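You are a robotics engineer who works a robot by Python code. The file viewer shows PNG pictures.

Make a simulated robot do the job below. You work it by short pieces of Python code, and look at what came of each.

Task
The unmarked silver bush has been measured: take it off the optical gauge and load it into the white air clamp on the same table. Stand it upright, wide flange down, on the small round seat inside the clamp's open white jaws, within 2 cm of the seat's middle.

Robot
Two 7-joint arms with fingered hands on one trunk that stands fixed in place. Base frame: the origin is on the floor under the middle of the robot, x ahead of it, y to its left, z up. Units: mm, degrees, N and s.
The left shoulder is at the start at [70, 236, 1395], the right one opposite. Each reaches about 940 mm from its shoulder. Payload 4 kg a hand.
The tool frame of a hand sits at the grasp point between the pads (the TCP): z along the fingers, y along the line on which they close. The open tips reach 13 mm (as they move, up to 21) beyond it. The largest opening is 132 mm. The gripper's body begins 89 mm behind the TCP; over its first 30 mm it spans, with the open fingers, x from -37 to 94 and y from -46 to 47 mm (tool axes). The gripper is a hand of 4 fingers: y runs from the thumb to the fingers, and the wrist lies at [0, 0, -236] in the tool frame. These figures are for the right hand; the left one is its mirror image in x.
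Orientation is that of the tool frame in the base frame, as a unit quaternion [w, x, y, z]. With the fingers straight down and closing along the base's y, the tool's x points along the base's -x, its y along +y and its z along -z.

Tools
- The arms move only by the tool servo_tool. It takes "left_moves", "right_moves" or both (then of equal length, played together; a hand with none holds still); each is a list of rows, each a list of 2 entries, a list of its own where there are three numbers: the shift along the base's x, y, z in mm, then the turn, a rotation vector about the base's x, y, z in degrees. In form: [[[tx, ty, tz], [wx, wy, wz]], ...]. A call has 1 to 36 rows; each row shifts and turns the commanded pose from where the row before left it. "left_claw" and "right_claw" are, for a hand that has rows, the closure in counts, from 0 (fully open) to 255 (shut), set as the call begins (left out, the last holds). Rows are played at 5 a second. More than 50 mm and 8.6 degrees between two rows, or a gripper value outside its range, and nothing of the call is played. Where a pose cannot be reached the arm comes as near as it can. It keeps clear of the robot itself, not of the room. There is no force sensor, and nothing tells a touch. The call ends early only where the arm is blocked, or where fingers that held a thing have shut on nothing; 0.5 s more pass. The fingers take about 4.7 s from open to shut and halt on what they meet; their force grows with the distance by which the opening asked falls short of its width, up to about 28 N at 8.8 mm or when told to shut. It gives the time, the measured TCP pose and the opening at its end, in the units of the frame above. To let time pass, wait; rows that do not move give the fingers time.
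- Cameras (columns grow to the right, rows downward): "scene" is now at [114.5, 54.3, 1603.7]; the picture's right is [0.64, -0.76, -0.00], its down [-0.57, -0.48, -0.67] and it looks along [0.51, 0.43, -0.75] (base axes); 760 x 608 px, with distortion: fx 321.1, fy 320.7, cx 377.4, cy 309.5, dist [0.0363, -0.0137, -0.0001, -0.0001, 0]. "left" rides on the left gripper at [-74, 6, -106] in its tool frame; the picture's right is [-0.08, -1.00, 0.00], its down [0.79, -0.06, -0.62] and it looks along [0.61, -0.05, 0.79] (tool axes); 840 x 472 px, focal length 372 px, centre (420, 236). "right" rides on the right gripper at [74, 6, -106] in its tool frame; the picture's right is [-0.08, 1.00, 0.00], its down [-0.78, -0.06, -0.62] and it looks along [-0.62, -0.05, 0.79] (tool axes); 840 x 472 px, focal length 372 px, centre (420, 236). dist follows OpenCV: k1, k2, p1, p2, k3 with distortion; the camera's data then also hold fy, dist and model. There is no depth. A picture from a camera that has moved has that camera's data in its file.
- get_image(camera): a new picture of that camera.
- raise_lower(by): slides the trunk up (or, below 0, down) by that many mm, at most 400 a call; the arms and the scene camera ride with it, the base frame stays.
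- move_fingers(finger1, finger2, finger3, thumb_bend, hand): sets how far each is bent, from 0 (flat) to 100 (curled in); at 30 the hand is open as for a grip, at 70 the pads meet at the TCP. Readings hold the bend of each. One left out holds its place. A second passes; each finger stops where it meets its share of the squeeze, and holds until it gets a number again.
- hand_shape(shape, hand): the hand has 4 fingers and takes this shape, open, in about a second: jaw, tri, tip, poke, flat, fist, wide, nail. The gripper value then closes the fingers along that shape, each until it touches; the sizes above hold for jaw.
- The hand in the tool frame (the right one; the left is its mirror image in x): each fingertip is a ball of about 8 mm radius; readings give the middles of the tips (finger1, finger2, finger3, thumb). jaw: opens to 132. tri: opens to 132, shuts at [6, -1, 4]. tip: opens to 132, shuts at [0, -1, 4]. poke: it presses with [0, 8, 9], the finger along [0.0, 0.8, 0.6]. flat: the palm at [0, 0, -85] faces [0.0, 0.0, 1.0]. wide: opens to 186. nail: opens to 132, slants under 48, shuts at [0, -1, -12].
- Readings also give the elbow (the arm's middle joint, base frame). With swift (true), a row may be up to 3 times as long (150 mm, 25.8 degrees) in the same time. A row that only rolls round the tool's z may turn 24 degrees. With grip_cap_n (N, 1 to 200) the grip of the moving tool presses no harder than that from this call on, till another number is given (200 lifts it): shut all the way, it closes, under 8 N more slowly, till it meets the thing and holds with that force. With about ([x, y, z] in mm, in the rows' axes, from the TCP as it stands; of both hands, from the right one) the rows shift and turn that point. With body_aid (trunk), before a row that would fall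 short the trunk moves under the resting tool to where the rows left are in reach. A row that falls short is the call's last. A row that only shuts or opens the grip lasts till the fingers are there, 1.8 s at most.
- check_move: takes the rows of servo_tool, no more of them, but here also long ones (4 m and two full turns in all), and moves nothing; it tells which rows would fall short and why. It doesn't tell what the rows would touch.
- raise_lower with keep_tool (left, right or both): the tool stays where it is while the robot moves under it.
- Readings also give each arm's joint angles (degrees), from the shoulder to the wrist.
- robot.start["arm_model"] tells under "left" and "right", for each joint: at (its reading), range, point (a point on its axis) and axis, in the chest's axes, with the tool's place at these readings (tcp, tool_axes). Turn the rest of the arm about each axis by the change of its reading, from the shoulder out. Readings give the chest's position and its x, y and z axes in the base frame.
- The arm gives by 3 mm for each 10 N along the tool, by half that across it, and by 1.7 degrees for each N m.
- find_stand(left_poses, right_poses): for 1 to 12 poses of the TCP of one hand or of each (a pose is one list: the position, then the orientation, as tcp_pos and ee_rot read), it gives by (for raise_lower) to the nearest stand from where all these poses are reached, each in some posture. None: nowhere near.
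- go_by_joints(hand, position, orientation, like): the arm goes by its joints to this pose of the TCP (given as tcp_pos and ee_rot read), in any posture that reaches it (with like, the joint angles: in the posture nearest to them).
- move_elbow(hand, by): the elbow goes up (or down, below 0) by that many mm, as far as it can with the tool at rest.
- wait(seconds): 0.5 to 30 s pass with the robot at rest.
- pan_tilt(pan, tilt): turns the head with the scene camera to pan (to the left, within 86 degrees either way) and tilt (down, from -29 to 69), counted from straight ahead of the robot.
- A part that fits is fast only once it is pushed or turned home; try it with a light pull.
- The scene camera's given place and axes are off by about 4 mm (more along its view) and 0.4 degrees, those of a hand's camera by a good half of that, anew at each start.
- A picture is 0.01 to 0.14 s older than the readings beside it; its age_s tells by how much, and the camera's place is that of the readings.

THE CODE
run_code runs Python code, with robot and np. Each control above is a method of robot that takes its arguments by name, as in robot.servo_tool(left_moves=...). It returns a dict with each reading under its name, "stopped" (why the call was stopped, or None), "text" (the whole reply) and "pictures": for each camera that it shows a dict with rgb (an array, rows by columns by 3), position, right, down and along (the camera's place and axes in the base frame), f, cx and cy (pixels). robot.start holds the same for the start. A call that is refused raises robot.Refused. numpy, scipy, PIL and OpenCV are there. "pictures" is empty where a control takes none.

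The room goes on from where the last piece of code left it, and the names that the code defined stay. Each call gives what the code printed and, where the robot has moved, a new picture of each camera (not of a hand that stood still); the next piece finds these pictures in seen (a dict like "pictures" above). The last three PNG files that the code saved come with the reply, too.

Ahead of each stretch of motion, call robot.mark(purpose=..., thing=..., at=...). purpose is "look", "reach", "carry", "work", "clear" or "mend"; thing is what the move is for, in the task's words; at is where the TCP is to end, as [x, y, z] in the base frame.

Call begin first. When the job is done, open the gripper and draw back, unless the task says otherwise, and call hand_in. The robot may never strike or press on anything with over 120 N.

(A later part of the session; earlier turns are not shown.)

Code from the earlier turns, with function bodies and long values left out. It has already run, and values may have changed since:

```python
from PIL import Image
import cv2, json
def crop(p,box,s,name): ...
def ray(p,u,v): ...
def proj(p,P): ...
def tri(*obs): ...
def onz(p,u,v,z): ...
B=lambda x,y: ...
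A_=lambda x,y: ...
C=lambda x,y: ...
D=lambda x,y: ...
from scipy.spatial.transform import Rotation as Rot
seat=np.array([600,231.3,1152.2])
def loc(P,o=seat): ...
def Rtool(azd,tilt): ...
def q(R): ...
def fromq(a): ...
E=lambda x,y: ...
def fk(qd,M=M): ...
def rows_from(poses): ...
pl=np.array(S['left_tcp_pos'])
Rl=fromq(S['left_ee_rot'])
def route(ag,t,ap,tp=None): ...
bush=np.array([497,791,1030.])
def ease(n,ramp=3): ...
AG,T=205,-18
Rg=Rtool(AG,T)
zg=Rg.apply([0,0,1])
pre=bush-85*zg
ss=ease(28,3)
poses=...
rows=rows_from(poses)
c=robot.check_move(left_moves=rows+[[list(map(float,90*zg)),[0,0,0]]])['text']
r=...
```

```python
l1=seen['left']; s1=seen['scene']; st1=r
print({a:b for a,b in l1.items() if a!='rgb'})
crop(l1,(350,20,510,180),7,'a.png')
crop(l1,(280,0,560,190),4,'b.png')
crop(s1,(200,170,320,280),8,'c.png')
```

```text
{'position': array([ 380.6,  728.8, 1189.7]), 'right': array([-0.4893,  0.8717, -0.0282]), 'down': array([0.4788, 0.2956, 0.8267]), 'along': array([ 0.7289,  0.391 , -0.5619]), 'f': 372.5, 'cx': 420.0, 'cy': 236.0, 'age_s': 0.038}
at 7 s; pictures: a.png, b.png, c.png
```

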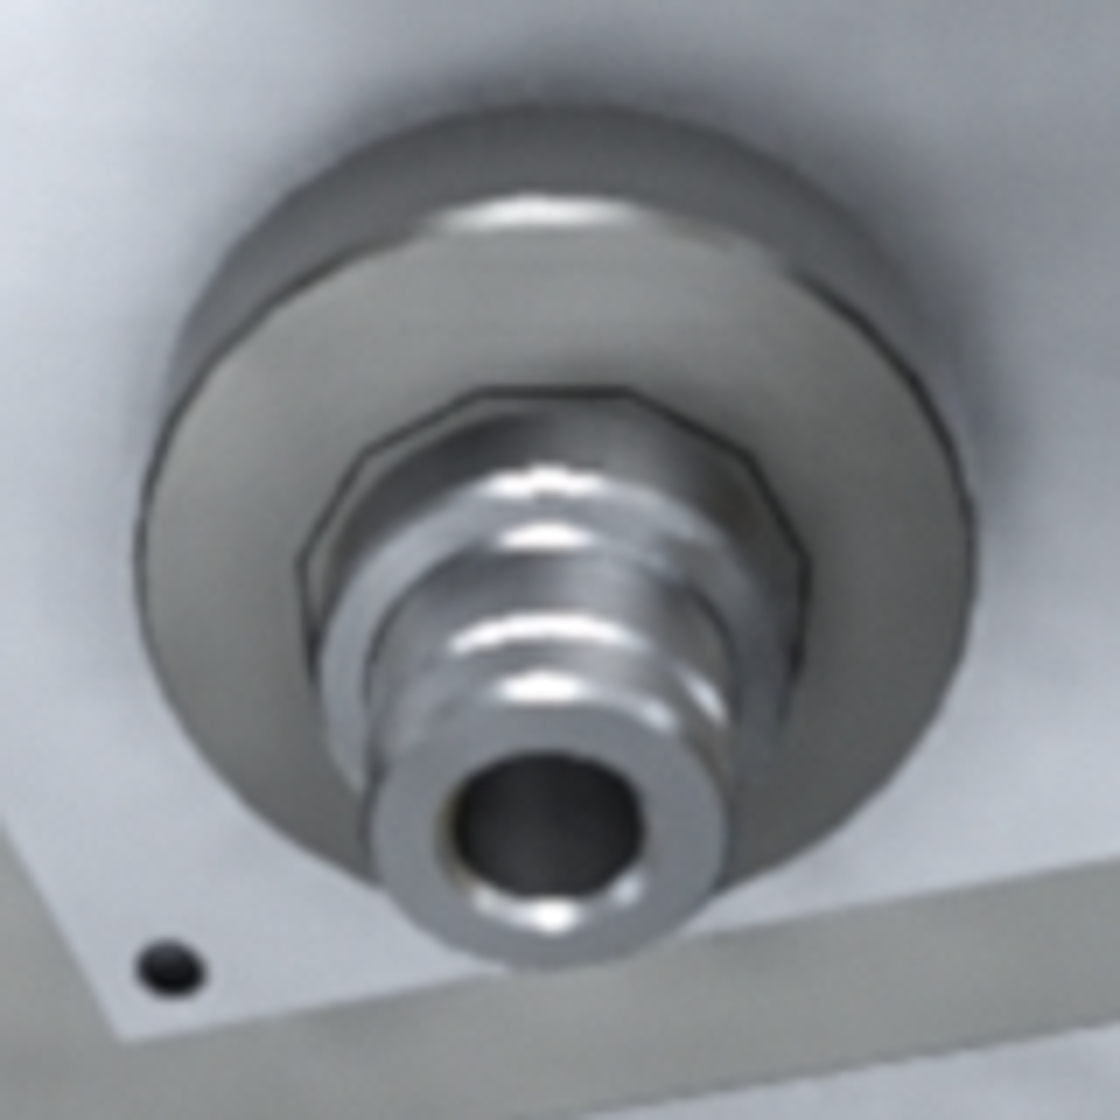

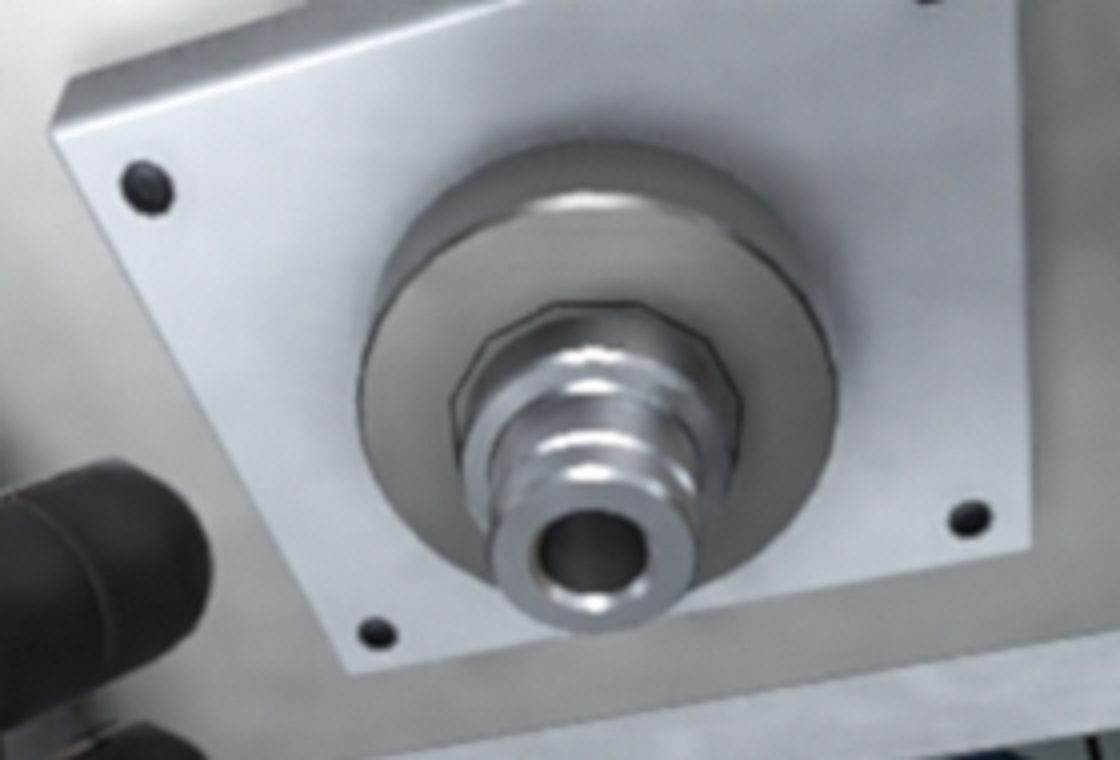

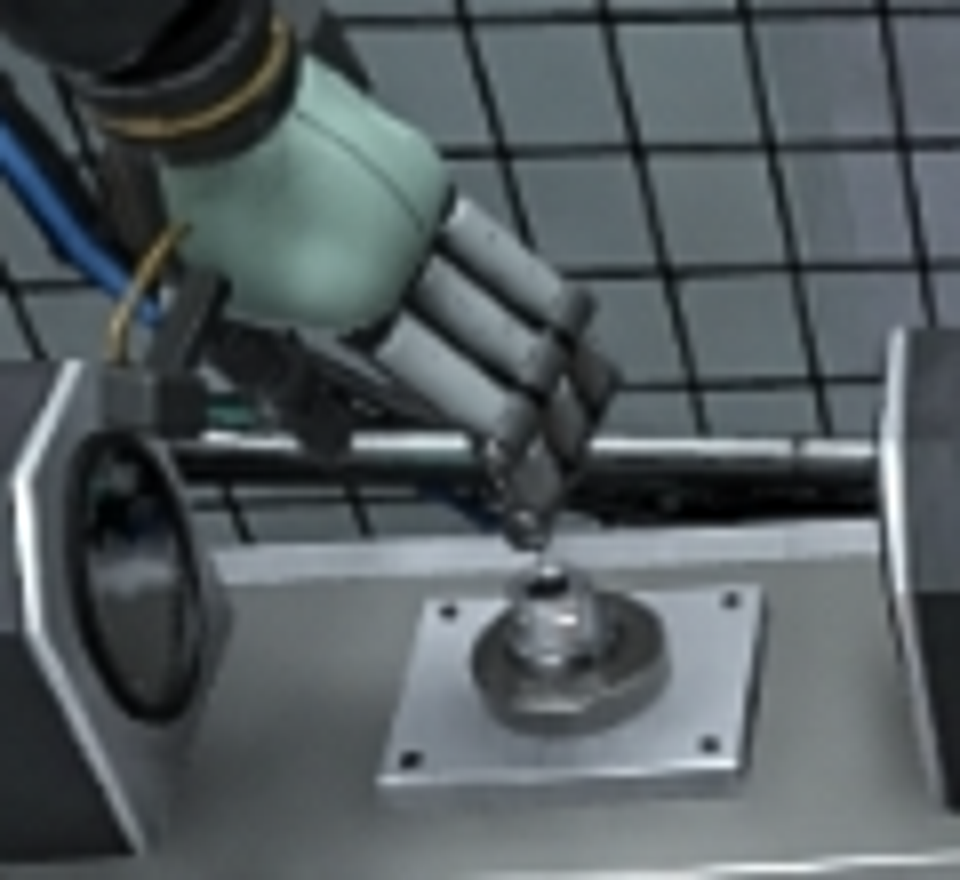

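```python
F=lambda x,y:(l1,350+x/7,20+y/7)
G=lambda x,y:(l1,280+x/4,y/4)
H=lambda x,y:(s1,200+x/8,170+y/8)
print('FR',tri(G(147,187),D(698,527)),tri(G(147,187),H(709,745)))
print('BR',tri(G(377,633),D(739,240)),tri(G(377,633),H(731,599)))
print('BL',tri(G(969,518),D(176,263)),tri(G(969,518),H(447,611)))
print('stage',tri(F(555,600),D(412,342)))
print('top',tri(F(548,835),D(372,202)))
from scipy.optimize import least_squares
def circ(pts,z):
    P=np.array([onz(*p,z)[:2] for p in pts])
    s=least_squares(lambda c:np.linalg.norm(P-c[:2],axis=1)-c[2],[*P.mean(0),15]); return s.x.round(1),np.abs(s.fun).max().round(2)
stage=[F(*p) for p in [(143,560),(178,420),(300,290),(550,222),(800,283),(920,392),(968,560),(935,712),(800,852),(300,850),(180,720)]]
top=[F(*p) for p in [(372,830),(400,755),(548,690),(690,745),(727,830),(680,928),(548,970),(420,925)]]
fl=[F(*p) for p in [(320,670),(350,575),(430,505),(545,482),(660,505),(755,580),(786,680),(345,770)]]
for z in (1000,1004,1008,1012): print('stage',z,circ(stage,z))
for z in (1010,1014,1018,1022): print('flange',z,circ(fl,z))
for z in (1032,1036,1040,1044): print('top',z,circ(top,z))
Rm=fromq(st1['left_ee_rot']);pm=np.array(st1['left_tcp_pos'])
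print(proj(l1,pm+Rm.apply(st1['left_fingertips'])))
def ontoolx(p,u,v,x,pm,Rm):
    o,d=ray(p,u,v);o=Rm.inv().apply(o-pm);d=Rm.inv().apply(d);return (o+d*(x-o[0])/d[0]).round(1)
for n,u,v,x in [('f3',238,137,-36),('f2',145,206,-36),('t3',589,235,-17),('t2',690,319,-18)]: print(n,ontoolx(l1,u,v,x,pm,Rm))
```

```text
FR (array([508.6, 728.6, 988. ]), [0.6, 0.6]) (array([508.2, 728.6, 988.1]), [0.8, 0.8])
BR (array([569.2, 789.7, 988.7]), [0.7, 0.7]) (array([569.3, 789.7, 989. ]), [0.4, 0.4])
BL (array([492.9, 863.5, 990.6]), [0.7, 0.7]) (array([491.9, 862.4, 992.2]), [0.8, 0.8])
stage (array([ 501. ,  797.2, 1000.8]), [1.1, 1.1])
top (array([ 500.5,  796.2, 1032.4]), [0.2, 0.2])
stage 1000 (array([504.4, 798.4,  35.3]), np.float64(0.47))
stage 1004 (array([501.8, 796.9,  34.6]), np.float64(0.47))
stage 1008 (array([499.1, 795.4,  33.8]), np.float64(0.44))
stage 1012 (array([496.5, 793.9,  33. ]), np.float64(0.42))
flange 1010 (array([504.2, 798.2,  19.6]), np.float64(0.3))
flange 1014 (array([501.5, 796.7,  19.2]), np.float64(0.31))
flange 1018 (array([498.8, 795.2,  18.7]), np.float64(0.29))
flange 1022 (array([496. , 793.6,  18.3]), np.float64(0.29))
top 1032 (array([501.3, 796.8,  13.9]), np.float64(0.18))
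top 1036 (array([498.2, 795.1,  13.6]), np.float64(0.14))
top 1040 (array([495.2, 793.3,  13.2]), np.float64(0.15))
top 1044 (array([492.1, 791.6,  12.9]), np.float64(0.14))
[[300.37961104 138.66857725]
 [309.99106356 202.14422013]
 [314.85602535 252.91959417]
 [538.20720199 219.08582141]]
f3 [-36.   45.9 -23.4]
f2 [-36.   50.2 -52.9]
t3 [-17.  -43.3 -27.2]
t2 [-18.  -54.  -55.7]
at 7 s; pictures: none, as the robot has not moved
```

```python
tipc=np.array([500.5,796,1025.]); grasp=tipc-Rg.apply([0,-1,4.5])
cmd=pre.copy(); tgt=grasp-26*zg
robot.mark(purpose='reach',thing='unmarked silver bush',at=[float(x) for x in grasp])
r=robot.servo_tool(left_moves=rows_from([(cmd+(tgt-cmd)*s,Rg) for s in ease(4,1)])); cmd=tgt; print(r['text'])
```

```text
clock: 8.1
left_tcp_pos: [490.5, 788.6, 1056.6]
left_ee_rot: [-0.032, 0.965, 0.214, 0.15]
left_grip_width: 64.2
left_shape: jaw
left_bend: [51.0, 51.0, 51.0, 50.0]
left_fingertips: [[-23.5, 40.3, 5.4], [0.1, 39.7, 5.2], [22.8, 39.9, 4.0], [-0.5, -41.7, 3.0]]
left_joint angles: [-53.1, 109.9, 14.9, 56.3, -41.7, 26.3, 20.9]
left_elbow: [191.2, 558.3, 1445.8]
right_tcp_pos: [483.7, 48.2, 1427.5]
right_ee_rot: [-0.001, 0.0, 1.0, -0.001]
right_grip_width: 131.9
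right_shape: jaw
right_bend: [30.0, 30.0, 30.0, 30.0]
right_fingertips: [[23.4, 73.7, 4.7], [0.6, 73.7, 4.3], [-22.5, 73.6, 5.3], [-0.5, -73.9, 4.7]]
right_joint angles: [148.8, -7.8, -119.2, 69.9, -83.8, 66.5, 65.0]
right_elbow: [256.5, -162.8, 1679.5]
left joints allow a turn about the tool's z of: [260.0, -160.0]
trunk travel left (down, up): [-875.0, 65.0]
chest position: [3.9, 3.5, 1395.2]
chest axes: [[1.0, 0.0, -0.0032], [0.0, 1.0, -0.0029], [0.0032, 0.0029, 1.0]]
head pan, tilt: [40.2, 48.0]
at 8 s; pictures: scene, left
```

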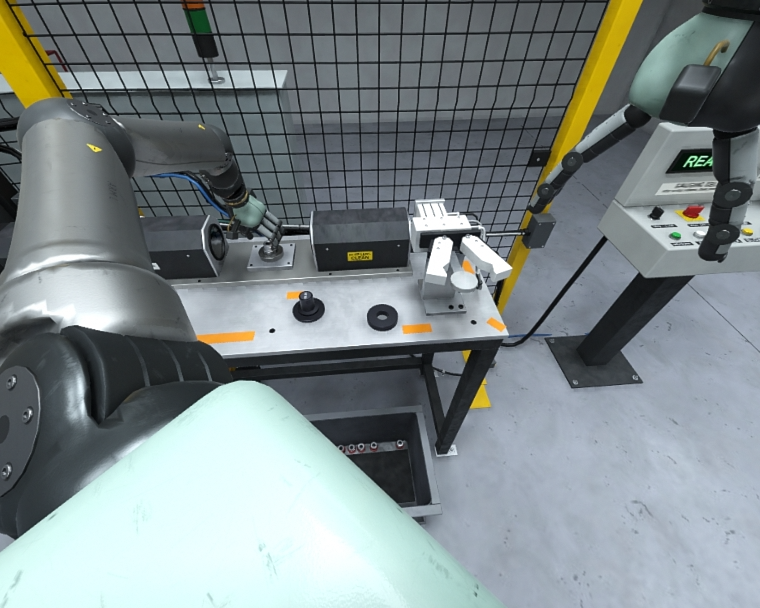

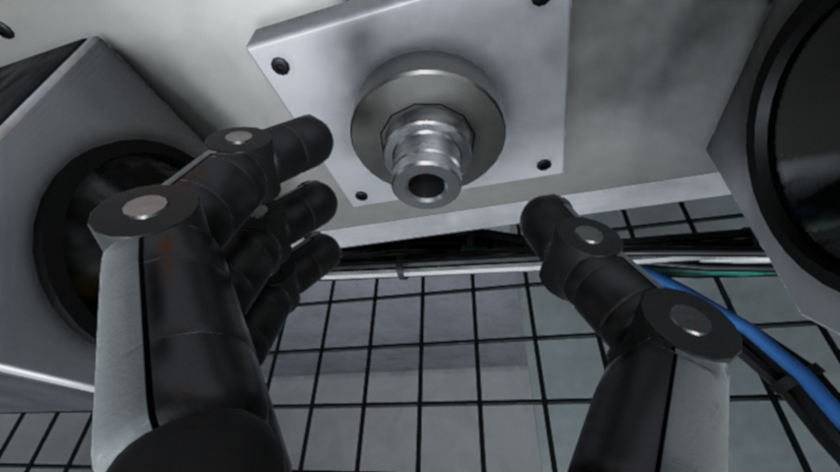

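```python
l2=seen['left']; st2=r
print(cmd)
def blob(p,u,v,rad):
    g=p['rgb'].astype(float).mean(2); u0,v0=int(u)-rad,max(0,int(v)-rad)
    w=g[v0:int(v)+rad+1,u0:int(u)+rad+1]; bg=np.median(np.r_[w[-1],w[:,0],w[:,-1]])
    m=np.clip((bg*0.8-w)/(bg*0.25),0,1); yy,xx=np.mgrid[:w.shape[0],:w.shape[1]]
    return (p,u0+0.5+(m*xx).sum()/m.sum(),v0+0.5+(m*yy).sum()/m.sum())
for n,a,b in [('FR',(317,47,10),(280,66,12)),('BR',(374,158,6),(361,196,7)),('BL',(522,129,7),(544,164,9))]:
    print(n,tri(blob(l1,*a),blob(l2,*b)))
from PIL import ImageDraw
def overlay(p,box,s,circles,name,pts=[]):
    im=Image.fromarray(p['rgb']).crop(box); im=im.resize((im.width*s,im.height*s),Image.BICUBIC); d=ImageDraw.Draw(im)
    for c,rad,col in circles:
        a=np.linspace(0,2*np.pi,60); P=np.array(c)+rad*np.c_[np.cos(a),np.sin(a),0*a]
        for x,y in (proj(p,P)-box[:2])*s: d.ellipse([x-1.5,y-1.5,x+1.5,y+1.5],fill=col)
    for P in pts:
        x,y=((proj(p,P)-box[:2])*s)[0]; d.ellipse([x-4,y-4,x+4,y+4],fill='magenta')
    im.save(name)
cx,cy=500.5,796
overlay(l2,(340,40,520,220),6,[((cx,cy,1006),34.3,'red'),((cx,cy,1006),19,'yellow'),((cx,cy,1015.5),19,'lime'),((cx,cy,1033),13.8,'cyan')],'a.png')
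crop(l2,(365,90,490,215),9,'b.png')
```

```text
[ 492.38065076  791.11050735 1054.00722375]
FR (array([510.2, 728.6, 986.5]), [0.2, 0.2])
BR (array([574.6, 791.4, 984.3]), [0.2, 0.2])
BL (array([498.1, 869.3, 982.9]), [0.0, 0.0])
at 8 s; pictures: a.png, b.png
```

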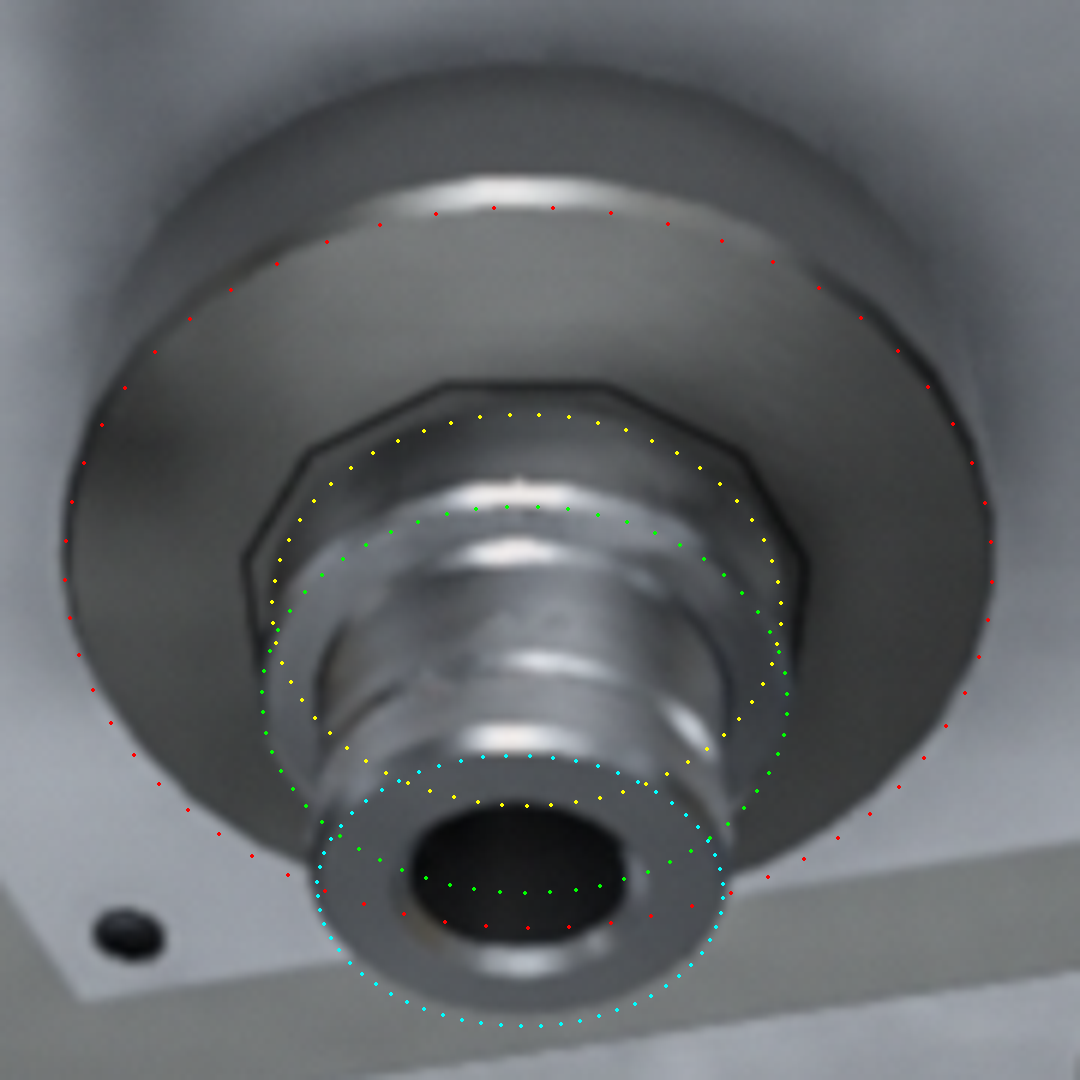

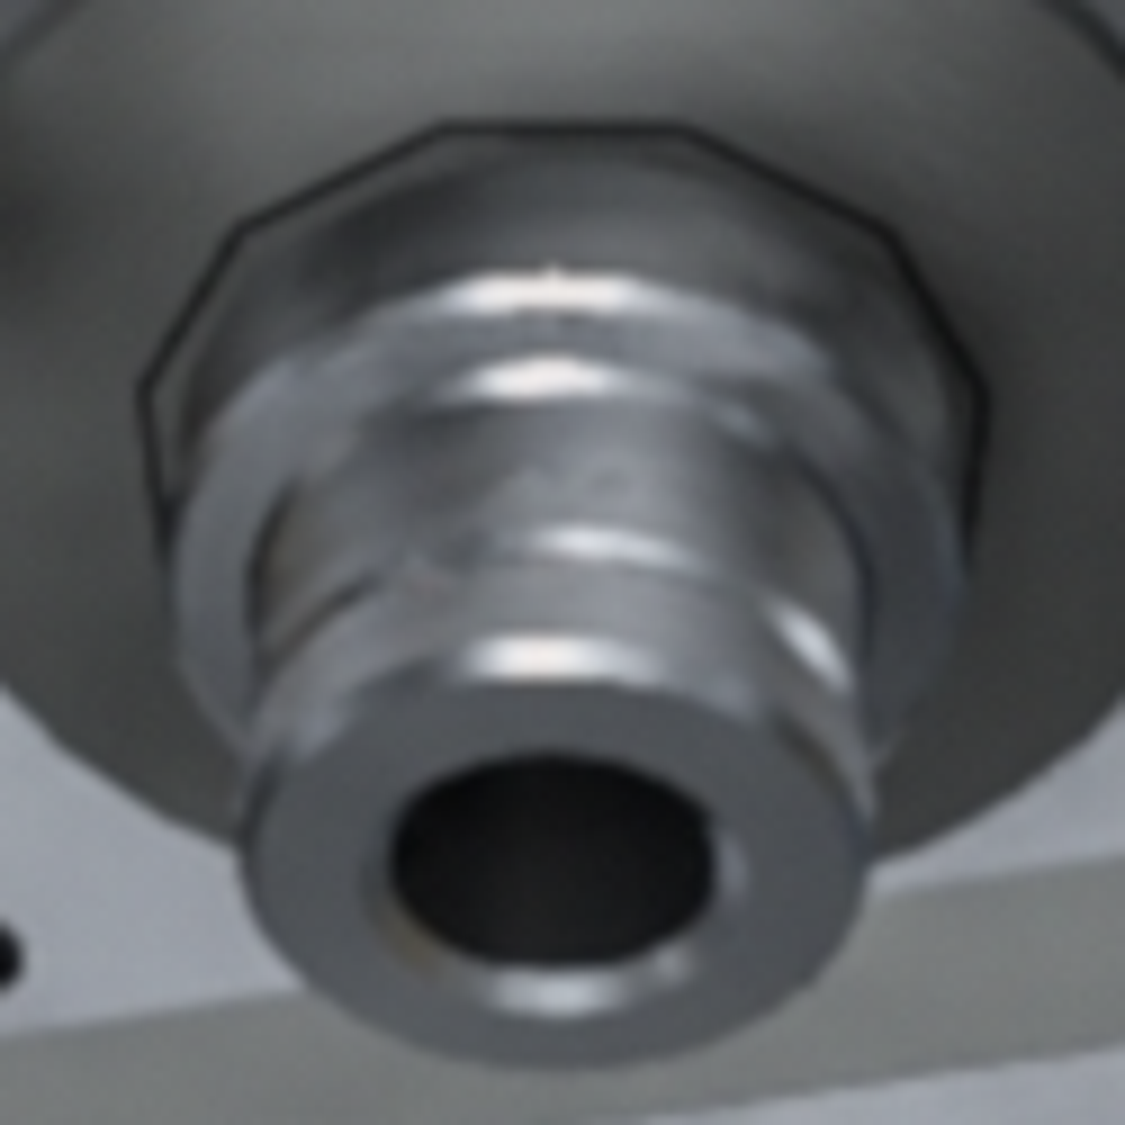

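```python
h1=[blob(l1,*a) for a in [(317,47,10),(374,158,6),(522,129,7)]]
h2=[blob(l2,*a) for a in [(280,66,12),(361,196,7),(544,164,9)]]
def onzf(p,u,v,z):
    o,d=ray(p,u,v); return (o+d*(z-o[2])/d[2])
for z in (983,986,989,992):
    a=np.array([onzf(*h,z) for h in h1]); b=np.array([onzf(*h,z) for h in h2])
    ds=lambda a:np.round([np.linalg.norm(a[0]-a[1]),np.linalg.norm(a[1]-a[2]),np.linalg.norm(a[0]-a[2])],2)
    print(z,ds(a),ds(b),((a[0]+a[2])/2).round(1),((b[0]+b[2])/2).round(1))
I=lambda x,y:(l2,365+x/9,90+y/9)
top2=[I(*p) for p in [(245,870),(320,750),(555,680),(790,755),(866,870),(795,1000),(555,1070),(320,1000)]]
for z in (1028,1030,1032,1034): print(z,circ(top2,z))
poly=[I(*p) for p in [(143,395),(238,232),(440,128),(690,130),(888,235),(983,398)]]
for z in (1000,1002,1004,1006): print(z,circ(poly,z))
print(robot.check_move(left_moves=[[[11,7,-29],[0,0,0]]])['text'])
```

```text
983 [ 89.24 109.57 141.18] [ 89.72 110.03 141.83] [505.4 799.  983. ] [505.4 798.7 983. ]
986 [ 87.94 107.98 139.13] [ 87.95 107.85 139.02] [503.6 798.  986. ] [503.3 797.5 986. ]
989 [ 86.65 106.39 137.08] [ 86.17 105.67 136.21] [501.8 797.  989. ] [501.2 796.4 989. ]
992 [ 85.35 104.8  135.03] [ 84.39 103.49 133.4 ] [500. 796. 992.] [499.1 795.2 992. ]
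1028 (array([504.8, 798.4,  14.2]), np.float64(0.57))
1030 (array([502.8, 797.3,  14. ]), np.float64(0.51))
1032 (array([500.8, 796.2,  13.7]), np.float64(0.52))
1034 (array([498.8, 795.1,  13.4]), np.float64(0.49))
1000 (array([504.3, 798. ,  21.9]), np.float64(0.08))
1002 (array([502.7, 797.1,  21.6]), np.float64(0.03))
1004 (array([501.2, 796.3,  21.3]), np.float64(0.08))
1006 (array([499.6, 795.4,  20.9]), np.float64(0.05))
every row is in reach
left fingertips at the last pose, as now bent (base frame): [[501.0, 751.0, 1016.0], [521.0, 760.0, 1023.0], [540.0, 770.0, 1030.0], [485.0, 834.0, 1024.0]]
at 8 s; pictures: scene
```

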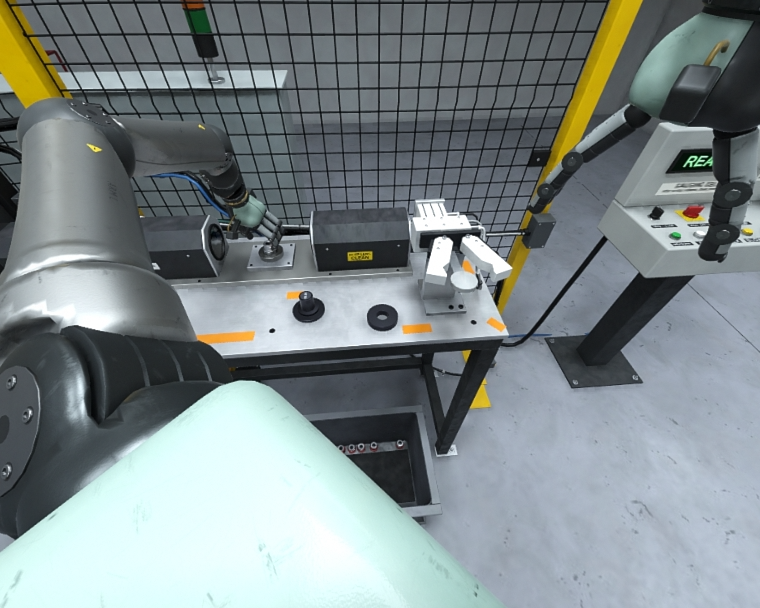

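```python
tipc=np.array([503.2,797.3,1022.3]); grasp=tipc-Rg.apply([0,-1,4.5]); print(grasp)
d=grasp-np.array(st2['left_tcp_pos'])
robot.mark(purpose='reach',thing='unmarked silver bush',at=[float(x) for x in grasp])
r=robot.servo_tool(left_moves=rows_from([(d*s,Rg) for s in ease(4,1)]),left_claw=160); print(r['left_tcp_pos'],r['stopped'],r['left_joint angles'])
if np.linalg.norm(np.array(r['left_tcp_pos'])-grasp)<2.5:
    r=robot.servo_tool(left_moves=[[[0,0,0],[0,0,0]]],left_claw=213)
print(r['text'])
```

```text
[ 502.36232797  795.8060092  1026.57975432]
[504.1, 794.8, 1026.3] None [-66.1, 113.1, 18.7, 50.1, -33.6, 30.7, 26.1]
clock: 10.8
left_tcp_pos: [502.7, 794.5, 1028.7]
left_ee_rot: [-0.031, 0.965, 0.214, 0.15]
left_grip_width: 23.8
left_shape: jaw
left_bend: [65.0, 60.0, 70.0, 64.0]
left_fingertips: [[-22.7, 17.2, 4.4], [0.4, 24.9, 5.2], [22.6, 10.2, 2.1], [0.1, -15.9, 0.3]]
left_joint angles: [-66.0, 113.1, 18.7, 50.1, -33.7, 30.8, 26.0]
left_elbow: [216.1, 547.8, 1427.4]
right_tcp_pos: [483.0, 47.8, 1427.8]
right_ee_rot: [-0.001, 0.0, 1.0, -0.001]
right_grip_width: 131.9
right_shape: jaw
right_bend: [30.0, 30.0, 30.0, 30.0]
right_fingertips: [[23.4, 73.7, 4.7], [0.6, 73.7, 4.3], [-22.5, 73.6, 5.3], [-0.5, -73.9, 4.7]]
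right_joint angles: [148.8, -7.9, -119.2, 69.9, -83.8, 66.6, 64.9]
right_elbow: [256.5, -162.8, 1679.5]
left joints allow a turn about the tool's z of: [240.0, -140.0]
trunk travel left (down, up): [-875.0, 65.0]
chest position: [3.9, 3.8, 1397.6]
chest axes: [[1.0, 0.0001, -0.0026], [-0.0001, 1.0, -0.0025], [0.0026, 0.0025, 1.0]]
head pan, tilt: [40.2, 48.0]
at 11 s; pictures: scene, left
```

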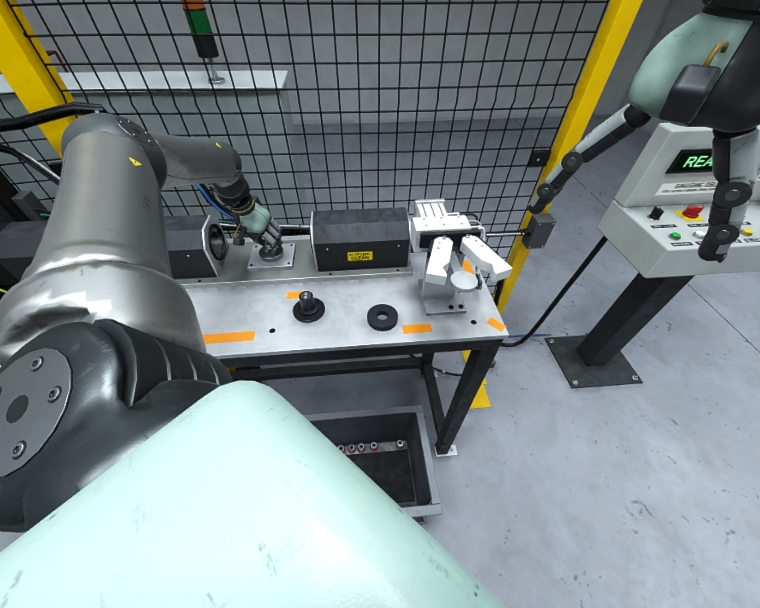

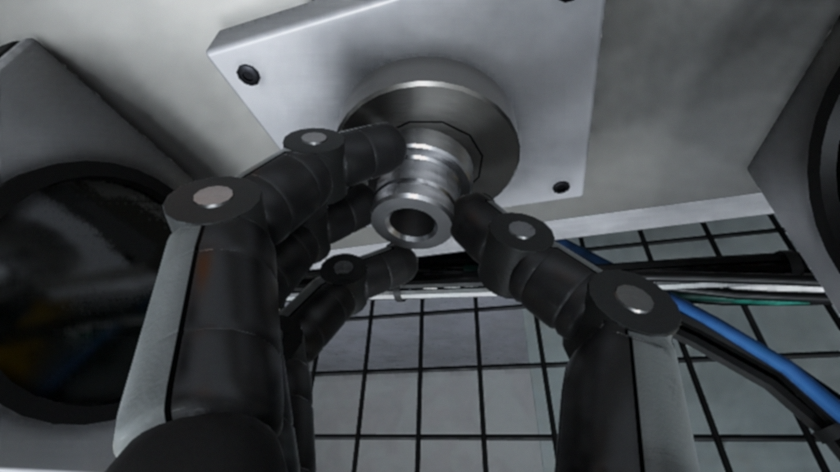

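```python
l3=seen['left']; st3=r
crop(l3,(340,100,510,290),6,'a.png')
cx,cy=503.2,797.4
overlay(l3,(330,50,530,270),5,[((cx,cy,1001.5),35.3,'red'),((cx,cy,1001.5),19.5,'yellow'),((cx,cy,1011.5),19.5,'lime'),((cx,cy,1029.7),14,'cyan')],'b.png')
```

```text
at 11 s; pictures: a.png, b.png
```

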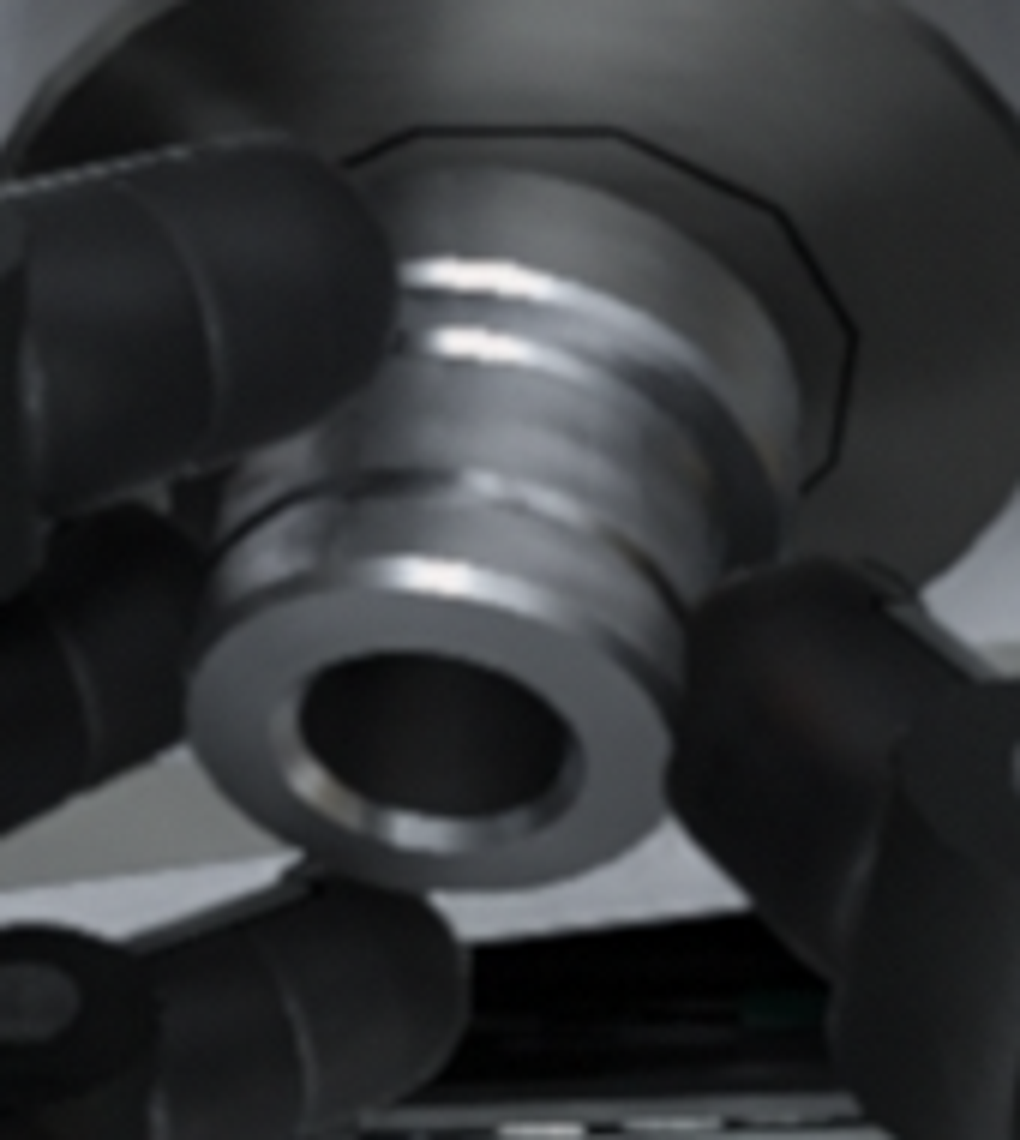

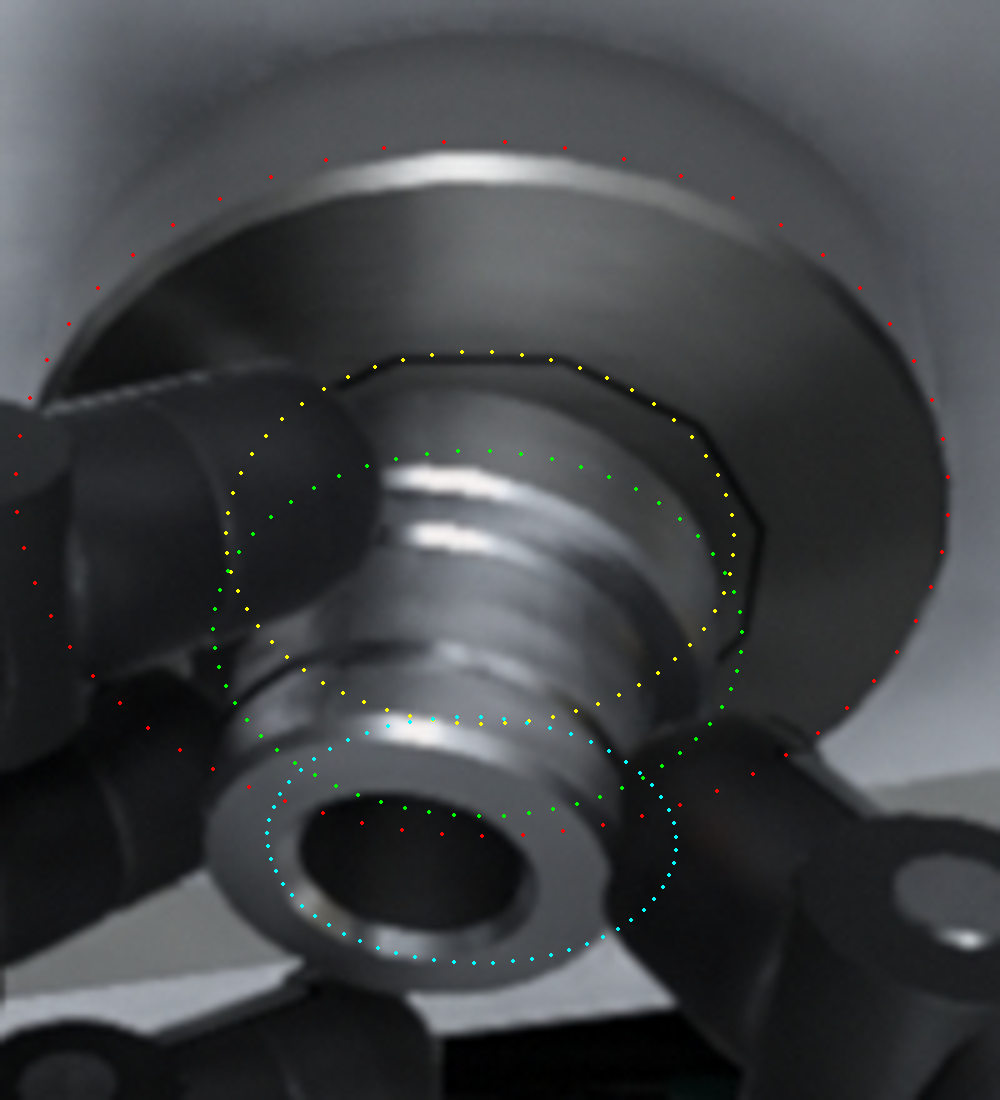

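```python
def fitbush(p,st,data,x0=None):
    Rm=fromq(st['left_ee_rot']);pm=np.array(st['left_tcp_pos'])
    a=np.linspace(0,2*np.pi,1440)
    def res(x):
        R=Rot.from_rotvec([x[3],x[4],0],degrees=True); out=[]
        for rad,h,pts in data:
            uv=proj(p,x[:3]+R.apply(np.c_[rad*np.cos(a),rad*np.sin(a),h+0*a]))
            c=uv.astype(np.float32).reshape(-1,1,2)
            out+=[cv2.pointPolygonTest(c,(float(u),float(v)),True) for u,v in pts]
        return np.array(out)
    s=least_squares(res,np.r_[pm+[0,0,-26],0.1,0.1] if x0 is None else x0,jac=lambda x:np.array([(res(x+e*0.05)-res(x-e*0.05))/0.1 for e in np.eye(5)]).T)
    ax=Rot.from_rotvec([s.x[3],s.x[4],0],degrees=True).apply([0,0,1])
    return s.x,Rm.inv().apply(s.x[:3]-pm),Rm.inv().apply(ax),np.abs(s.fun).max()
J=lambda L:[(340+x/6,100+y/6) for x,y in L]
data=[(13.9,28.2,J([(190,715),(250,625),(420,592),(580,645),(668,750),(620,850),(470,890),(300,845),(220,780)])),
      (19.3,0.5,J([(400,172),(500,168),(620,198),(720,265),(785,360)])),
      (19.3,9.5,J([(470,275),(600,305),(700,370),(765,460),(780,530)]))]
x,bt,at,e=fitbush(l3,st3,data); print(x.round(1),bt.round(1),at.round(3),e)
print('nominal axis in tool',Rg.inv().apply([0,0,1]).round(3))
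from scipy.interpolate import PchipInterpolator
from scipy.special import comb
def bez(P,n=400):
    P=np.array(P,float);k=len(P)-1;t=np.linspace(0,1,n)[:,None]
    return sum(comb(k,i)*t**i*(1-t)**(k-i)*P[i] for i in range(k+1))
def along(c,ss):
    L=np.r_[0,np.cumsum(np.linalg.norm(np.diff(c,axis=0),axis=1))];L/=L[-1]
    return np.array([np.interp(ss,L,c[:,i]) for i in range(3)]).T
def upright(R,at):
    a=R.apply(at); v=np.cross(a,[0,0,1]); return Rot.from_rotvec(v/np.linalg.norm(v)*np.arcsin(np.linalg.norm(v)))*R
Rp=upright(Rtool(135,T),at)
p0=np.array(st3['left_tcp_pos']);R0=fromq(st3['left_ee_rot'])
place=seat-Rp.apply(bt); above=place+[0,0,62]; print(place,Rp.as_matrix().round(2))
c=bez([p0,p0+[-10,-15,150],[470,700,1270],[540,400,1300],above+[-15,30,40],above])
ss=ease(22,4); P=along(c,ss)
rv=(Rp*R0.inv()).as_rotvec(); sm=lambda t:np.clip(t,0,1)**2*(3-2*np.clip(t,0,1))
poses=[(p,Rot.from_rotvec(rv*sm((s-0.04)/0.94))*R0) for p,s in zip(P,ss)]
rows=rows_from(poses)
for p in P: print(p.round(),loc(p,np.array([503,797,0]))[:2],loc(p)[:2])
print(max(np.linalg.norm(r[0]) for r in rows),max(np.linalg.norm(r[1]) for r in rows))
print(robot.check_move(left_moves=rows+[[[0,0,-62],[0,0,0]]])['text'])
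```

```text
[ 505.6  797.  1002.8    5.4    2.4] [-4.4 -1.1 25.8] [ 0.299  0.107 -0.948] 0.9583155221129792
nominal axis in tool [ 0.309  0.    -0.951]
[ 598.61064549  235.02348194 1178.10677376] [[ 0.7  -0.7   0.14]
 [-0.65 -0.7  -0.29]
 [ 0.3   0.11 -0.95]]
[ 503.  794. 1029.] [ 1.5 -2. ] [-465.3  331.9]
[ 502.  794. 1037.] [ 1.8 -3.1] [-465.1  330.8]
[ 501.  791. 1054.] [ 2.6 -5.7] [-464.2  328.2]
[ 499.  786. 1078.] [  5.1 -10.9] [-461.8  322.9]
[ 497.  774. 1110.] [ 11.3 -20.7] [-455.5  313.2]
[ 495.  755. 1142.] [ 23.4 -35.4] [-443.5  298.4]
[ 494.  730. 1171.] [ 40.7 -53.4] [-426.2  280.5]
[ 496.  701. 1194.] [ 62.3 -73.3] [-404.5  260.6]
[ 499.  669. 1214.] [ 87.1 -94.3] [-379.8  239.6]
[ 503.  635. 1230.] [ 114.  -115.6] [-352.9  218.2]
[ 508.  599. 1242.] [ 142.4 -137.1] [-324.5  196.8]
[ 514.  564. 1253.] [ 171.9 -158.4] [-295.   175.5]
[ 520.  527. 1261.] [ 202.2 -179.5] [-264.6  154.4]
[ 528.  491. 1267.] [ 233.2 -200.3] [-233.7  133.6]
[ 536.  454. 1271.] [ 264.7 -220.8] [-202.2  113.1]
[ 544.  417. 1274.] [ 296.6 -240.9] [-170.3   93. ]
[ 553.  380. 1275.] [ 328.9 -260.6] [-138.    73.3]
[ 563.  344. 1274.] [ 361.4 -279.7] [-105.4   54.1]
[ 573.  308. 1270.] [ 394.2 -298.2] [-72.7  35.6]
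[ 583.  276. 1263.] [ 423.2 -313.7] [-43.6  20.1]
[ 591.  254. 1255.] [ 444.5 -324.3] [-22.4   9.6]
[ 596.  241. 1246.] [ 457.6 -330.1] [-9.3  3.8]
[ 599.  235. 1240.] [ 463.3 -332.2] [-3.6  1.7]
37.81680929742381 6.055717393705331
every row is in reach
left fingertips at the last pose, as now bent (base frame): [[572.0, 239.0, 1167.0], [582.0, 217.0, 1173.0], [608.0, 214.0, 1182.0], [610.0, 248.0, 1173.0]]
at 11 s; pictures: scene
```

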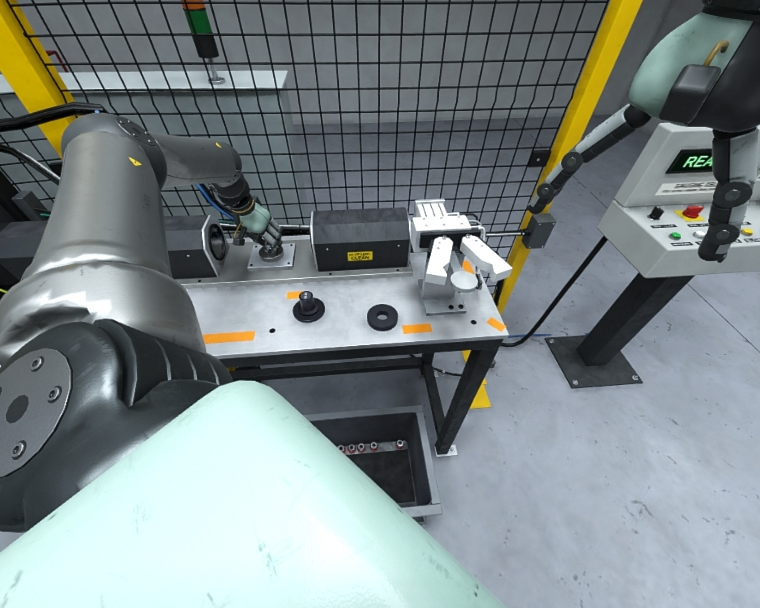

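```python
robot.mark(purpose='carry',thing='unmarked silver bush',at=[float(x) for x in place])
r=robot.servo_tool(left_moves=rows[:3]); print(r['text'])
```

```text
clock: 12.6
left_tcp_pos: [499.3, 787.7, 1077.2]
left_ee_rot: [-0.032, 0.964, 0.215, 0.151]
left_grip_width: 22.6
left_shape: jaw
left_bend: [64.0, 62.0, 64.0, 63.0]
left_fingertips: [[-22.8, 17.5, 4.2], [0.6, 19.7, 5.5], [22.7, 17.9, 5.2], [-0.2, -20.6, 3.8]]
left_joint angles: [-48.6, 113.6, 6.1, 57.2, -37.6, 30.0, 26.0]
left_elbow: [198.0, 549.2, 1465.6]
right_tcp_pos: [483.5, 48.2, 1427.6]
right_ee_rot: [-0.001, 0.0, 1.0, -0.001]
right_grip_width: 131.9
right_shape: jaw
right_bend: [30.0, 30.0, 30.0, 30.0]
right_fingertips: [[23.4, 73.7, 4.7], [0.6, 73.7, 4.3], [-22.5, 73.6, 5.3], [-0.5, -73.9, 4.7]]
right_joint angles: [148.8, -7.8, -119.1, 69.9, -83.9, 66.5, 64.9]
right_elbow: [260.2, -159.3, 1680.5]
left joints allow a turn about the tool's z of: [260.0, -160.0]
trunk travel left (down, up): [-875.0, 65.0]
chest position: [3.6, 4.3, 1396.8]
chest axes: [[1.0, 0.0, -0.003], [0.0, 1.0, -0.0029], [0.003, 0.0029, 1.0]]
head pan, tilt: [40.2, 48.0]
at 13 s; pictures: scene, left
```

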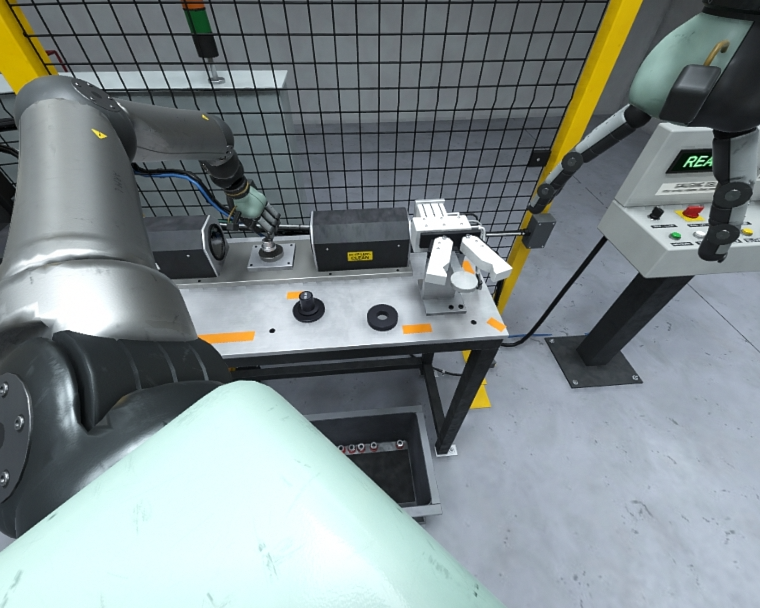

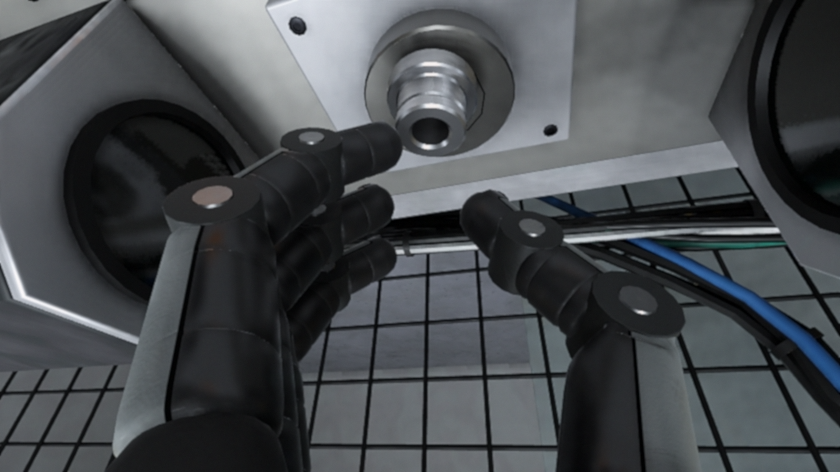

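```python
l4a=seen['left']; st4=r
g=robot.get_image(camera='left'); l4=g['pictures']['left']; print(g['clock'] if 'clock' in g else g['text'])
cx,cy=503.2,797.4
cs=[((cx,cy,1001.5),35.3,'red'),((cx,cy,1001.5),19.5,'yellow'),((cx,cy,1011.5),19.5,'lime'),((cx,cy,1029.7),14,'cyan')]
overlay(l4a,(350,0,530,180),5,cs,'a.png')
overlay(l4,(350,0,530,180),5,cs,'b.png')
Image.fromarray(l4['rgb']).save('c.png')
```

```text
taken
at 13 s; pictures: a.png, b.png, c.png
```

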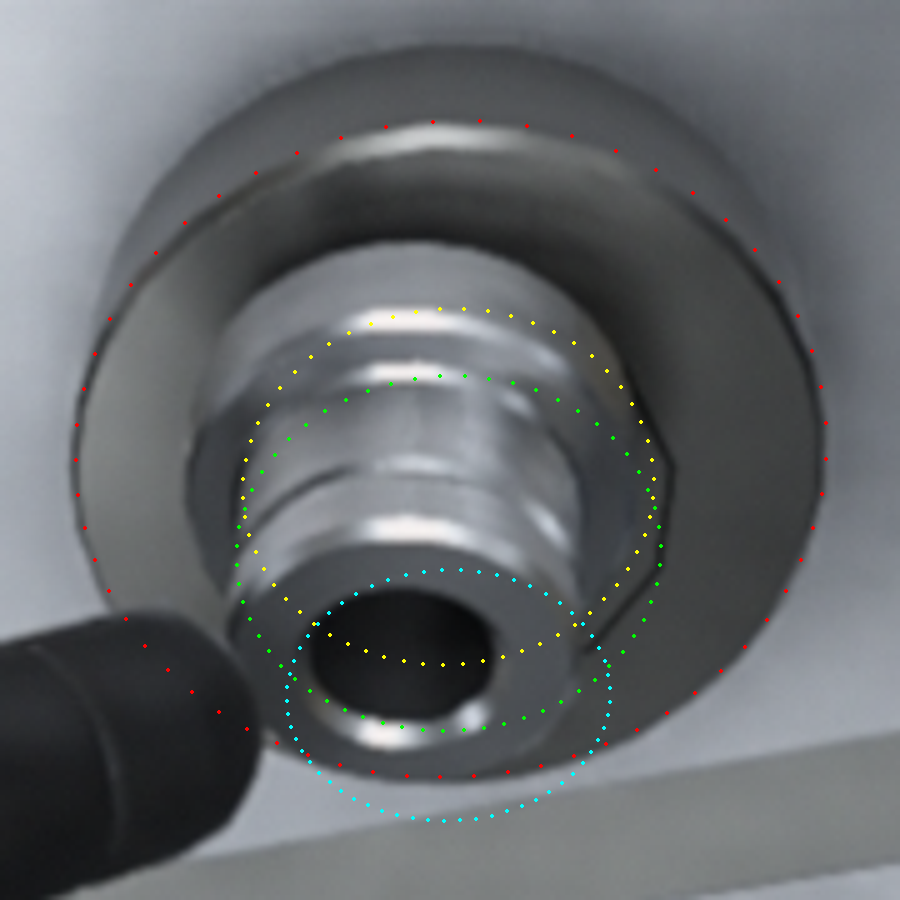

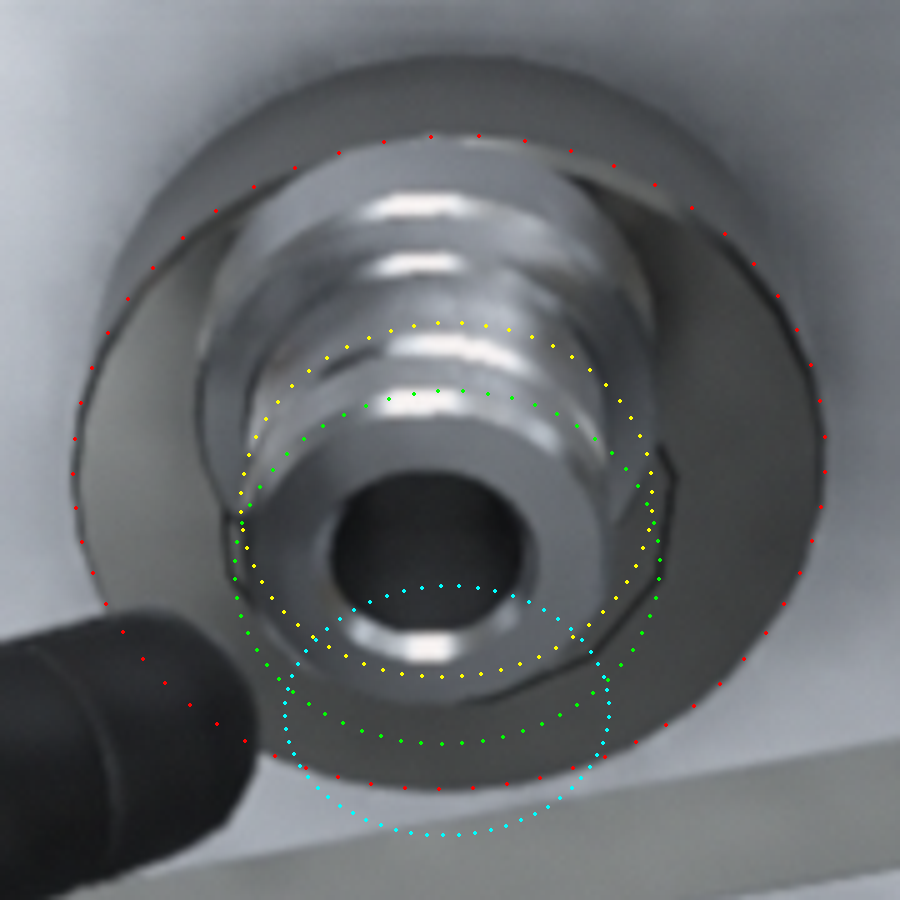

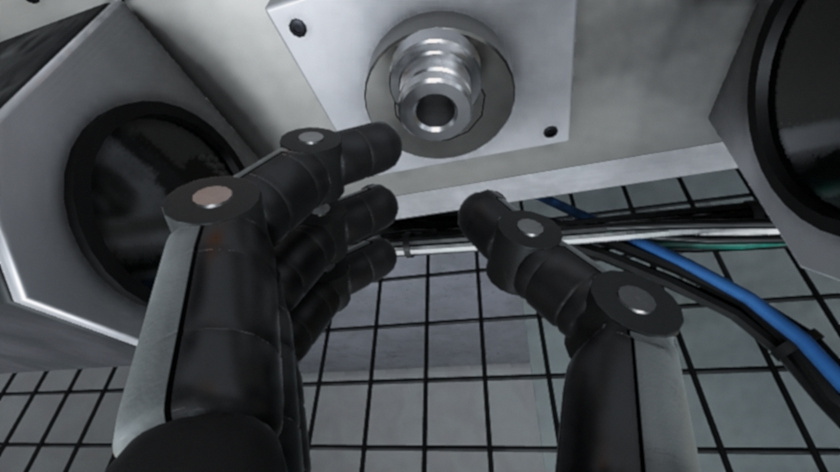

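```python
g=robot.get_image(camera='left'); l5=g['pictures']['left']; print(g['text'],l5['age_s'],l4['age_s'],l4a['age_s'],l5['position'],l4['position'])
overlay(l5,(350,0,530,180),5,cs,'b.png')
Image.fromarray(l5['rgb']).save('c.png')
s5=robot.get_image(camera='scene')['pictures']['scene']; crop(s5,(230,210,310,280),12,'a.png')
```

```text
taken 0.031 0.031 0.029 [ 408.8  738.7 1153.8] [ 408.8  738.7 1153.8]
at 13 s; pictures: b.png, c.png, a.png
```

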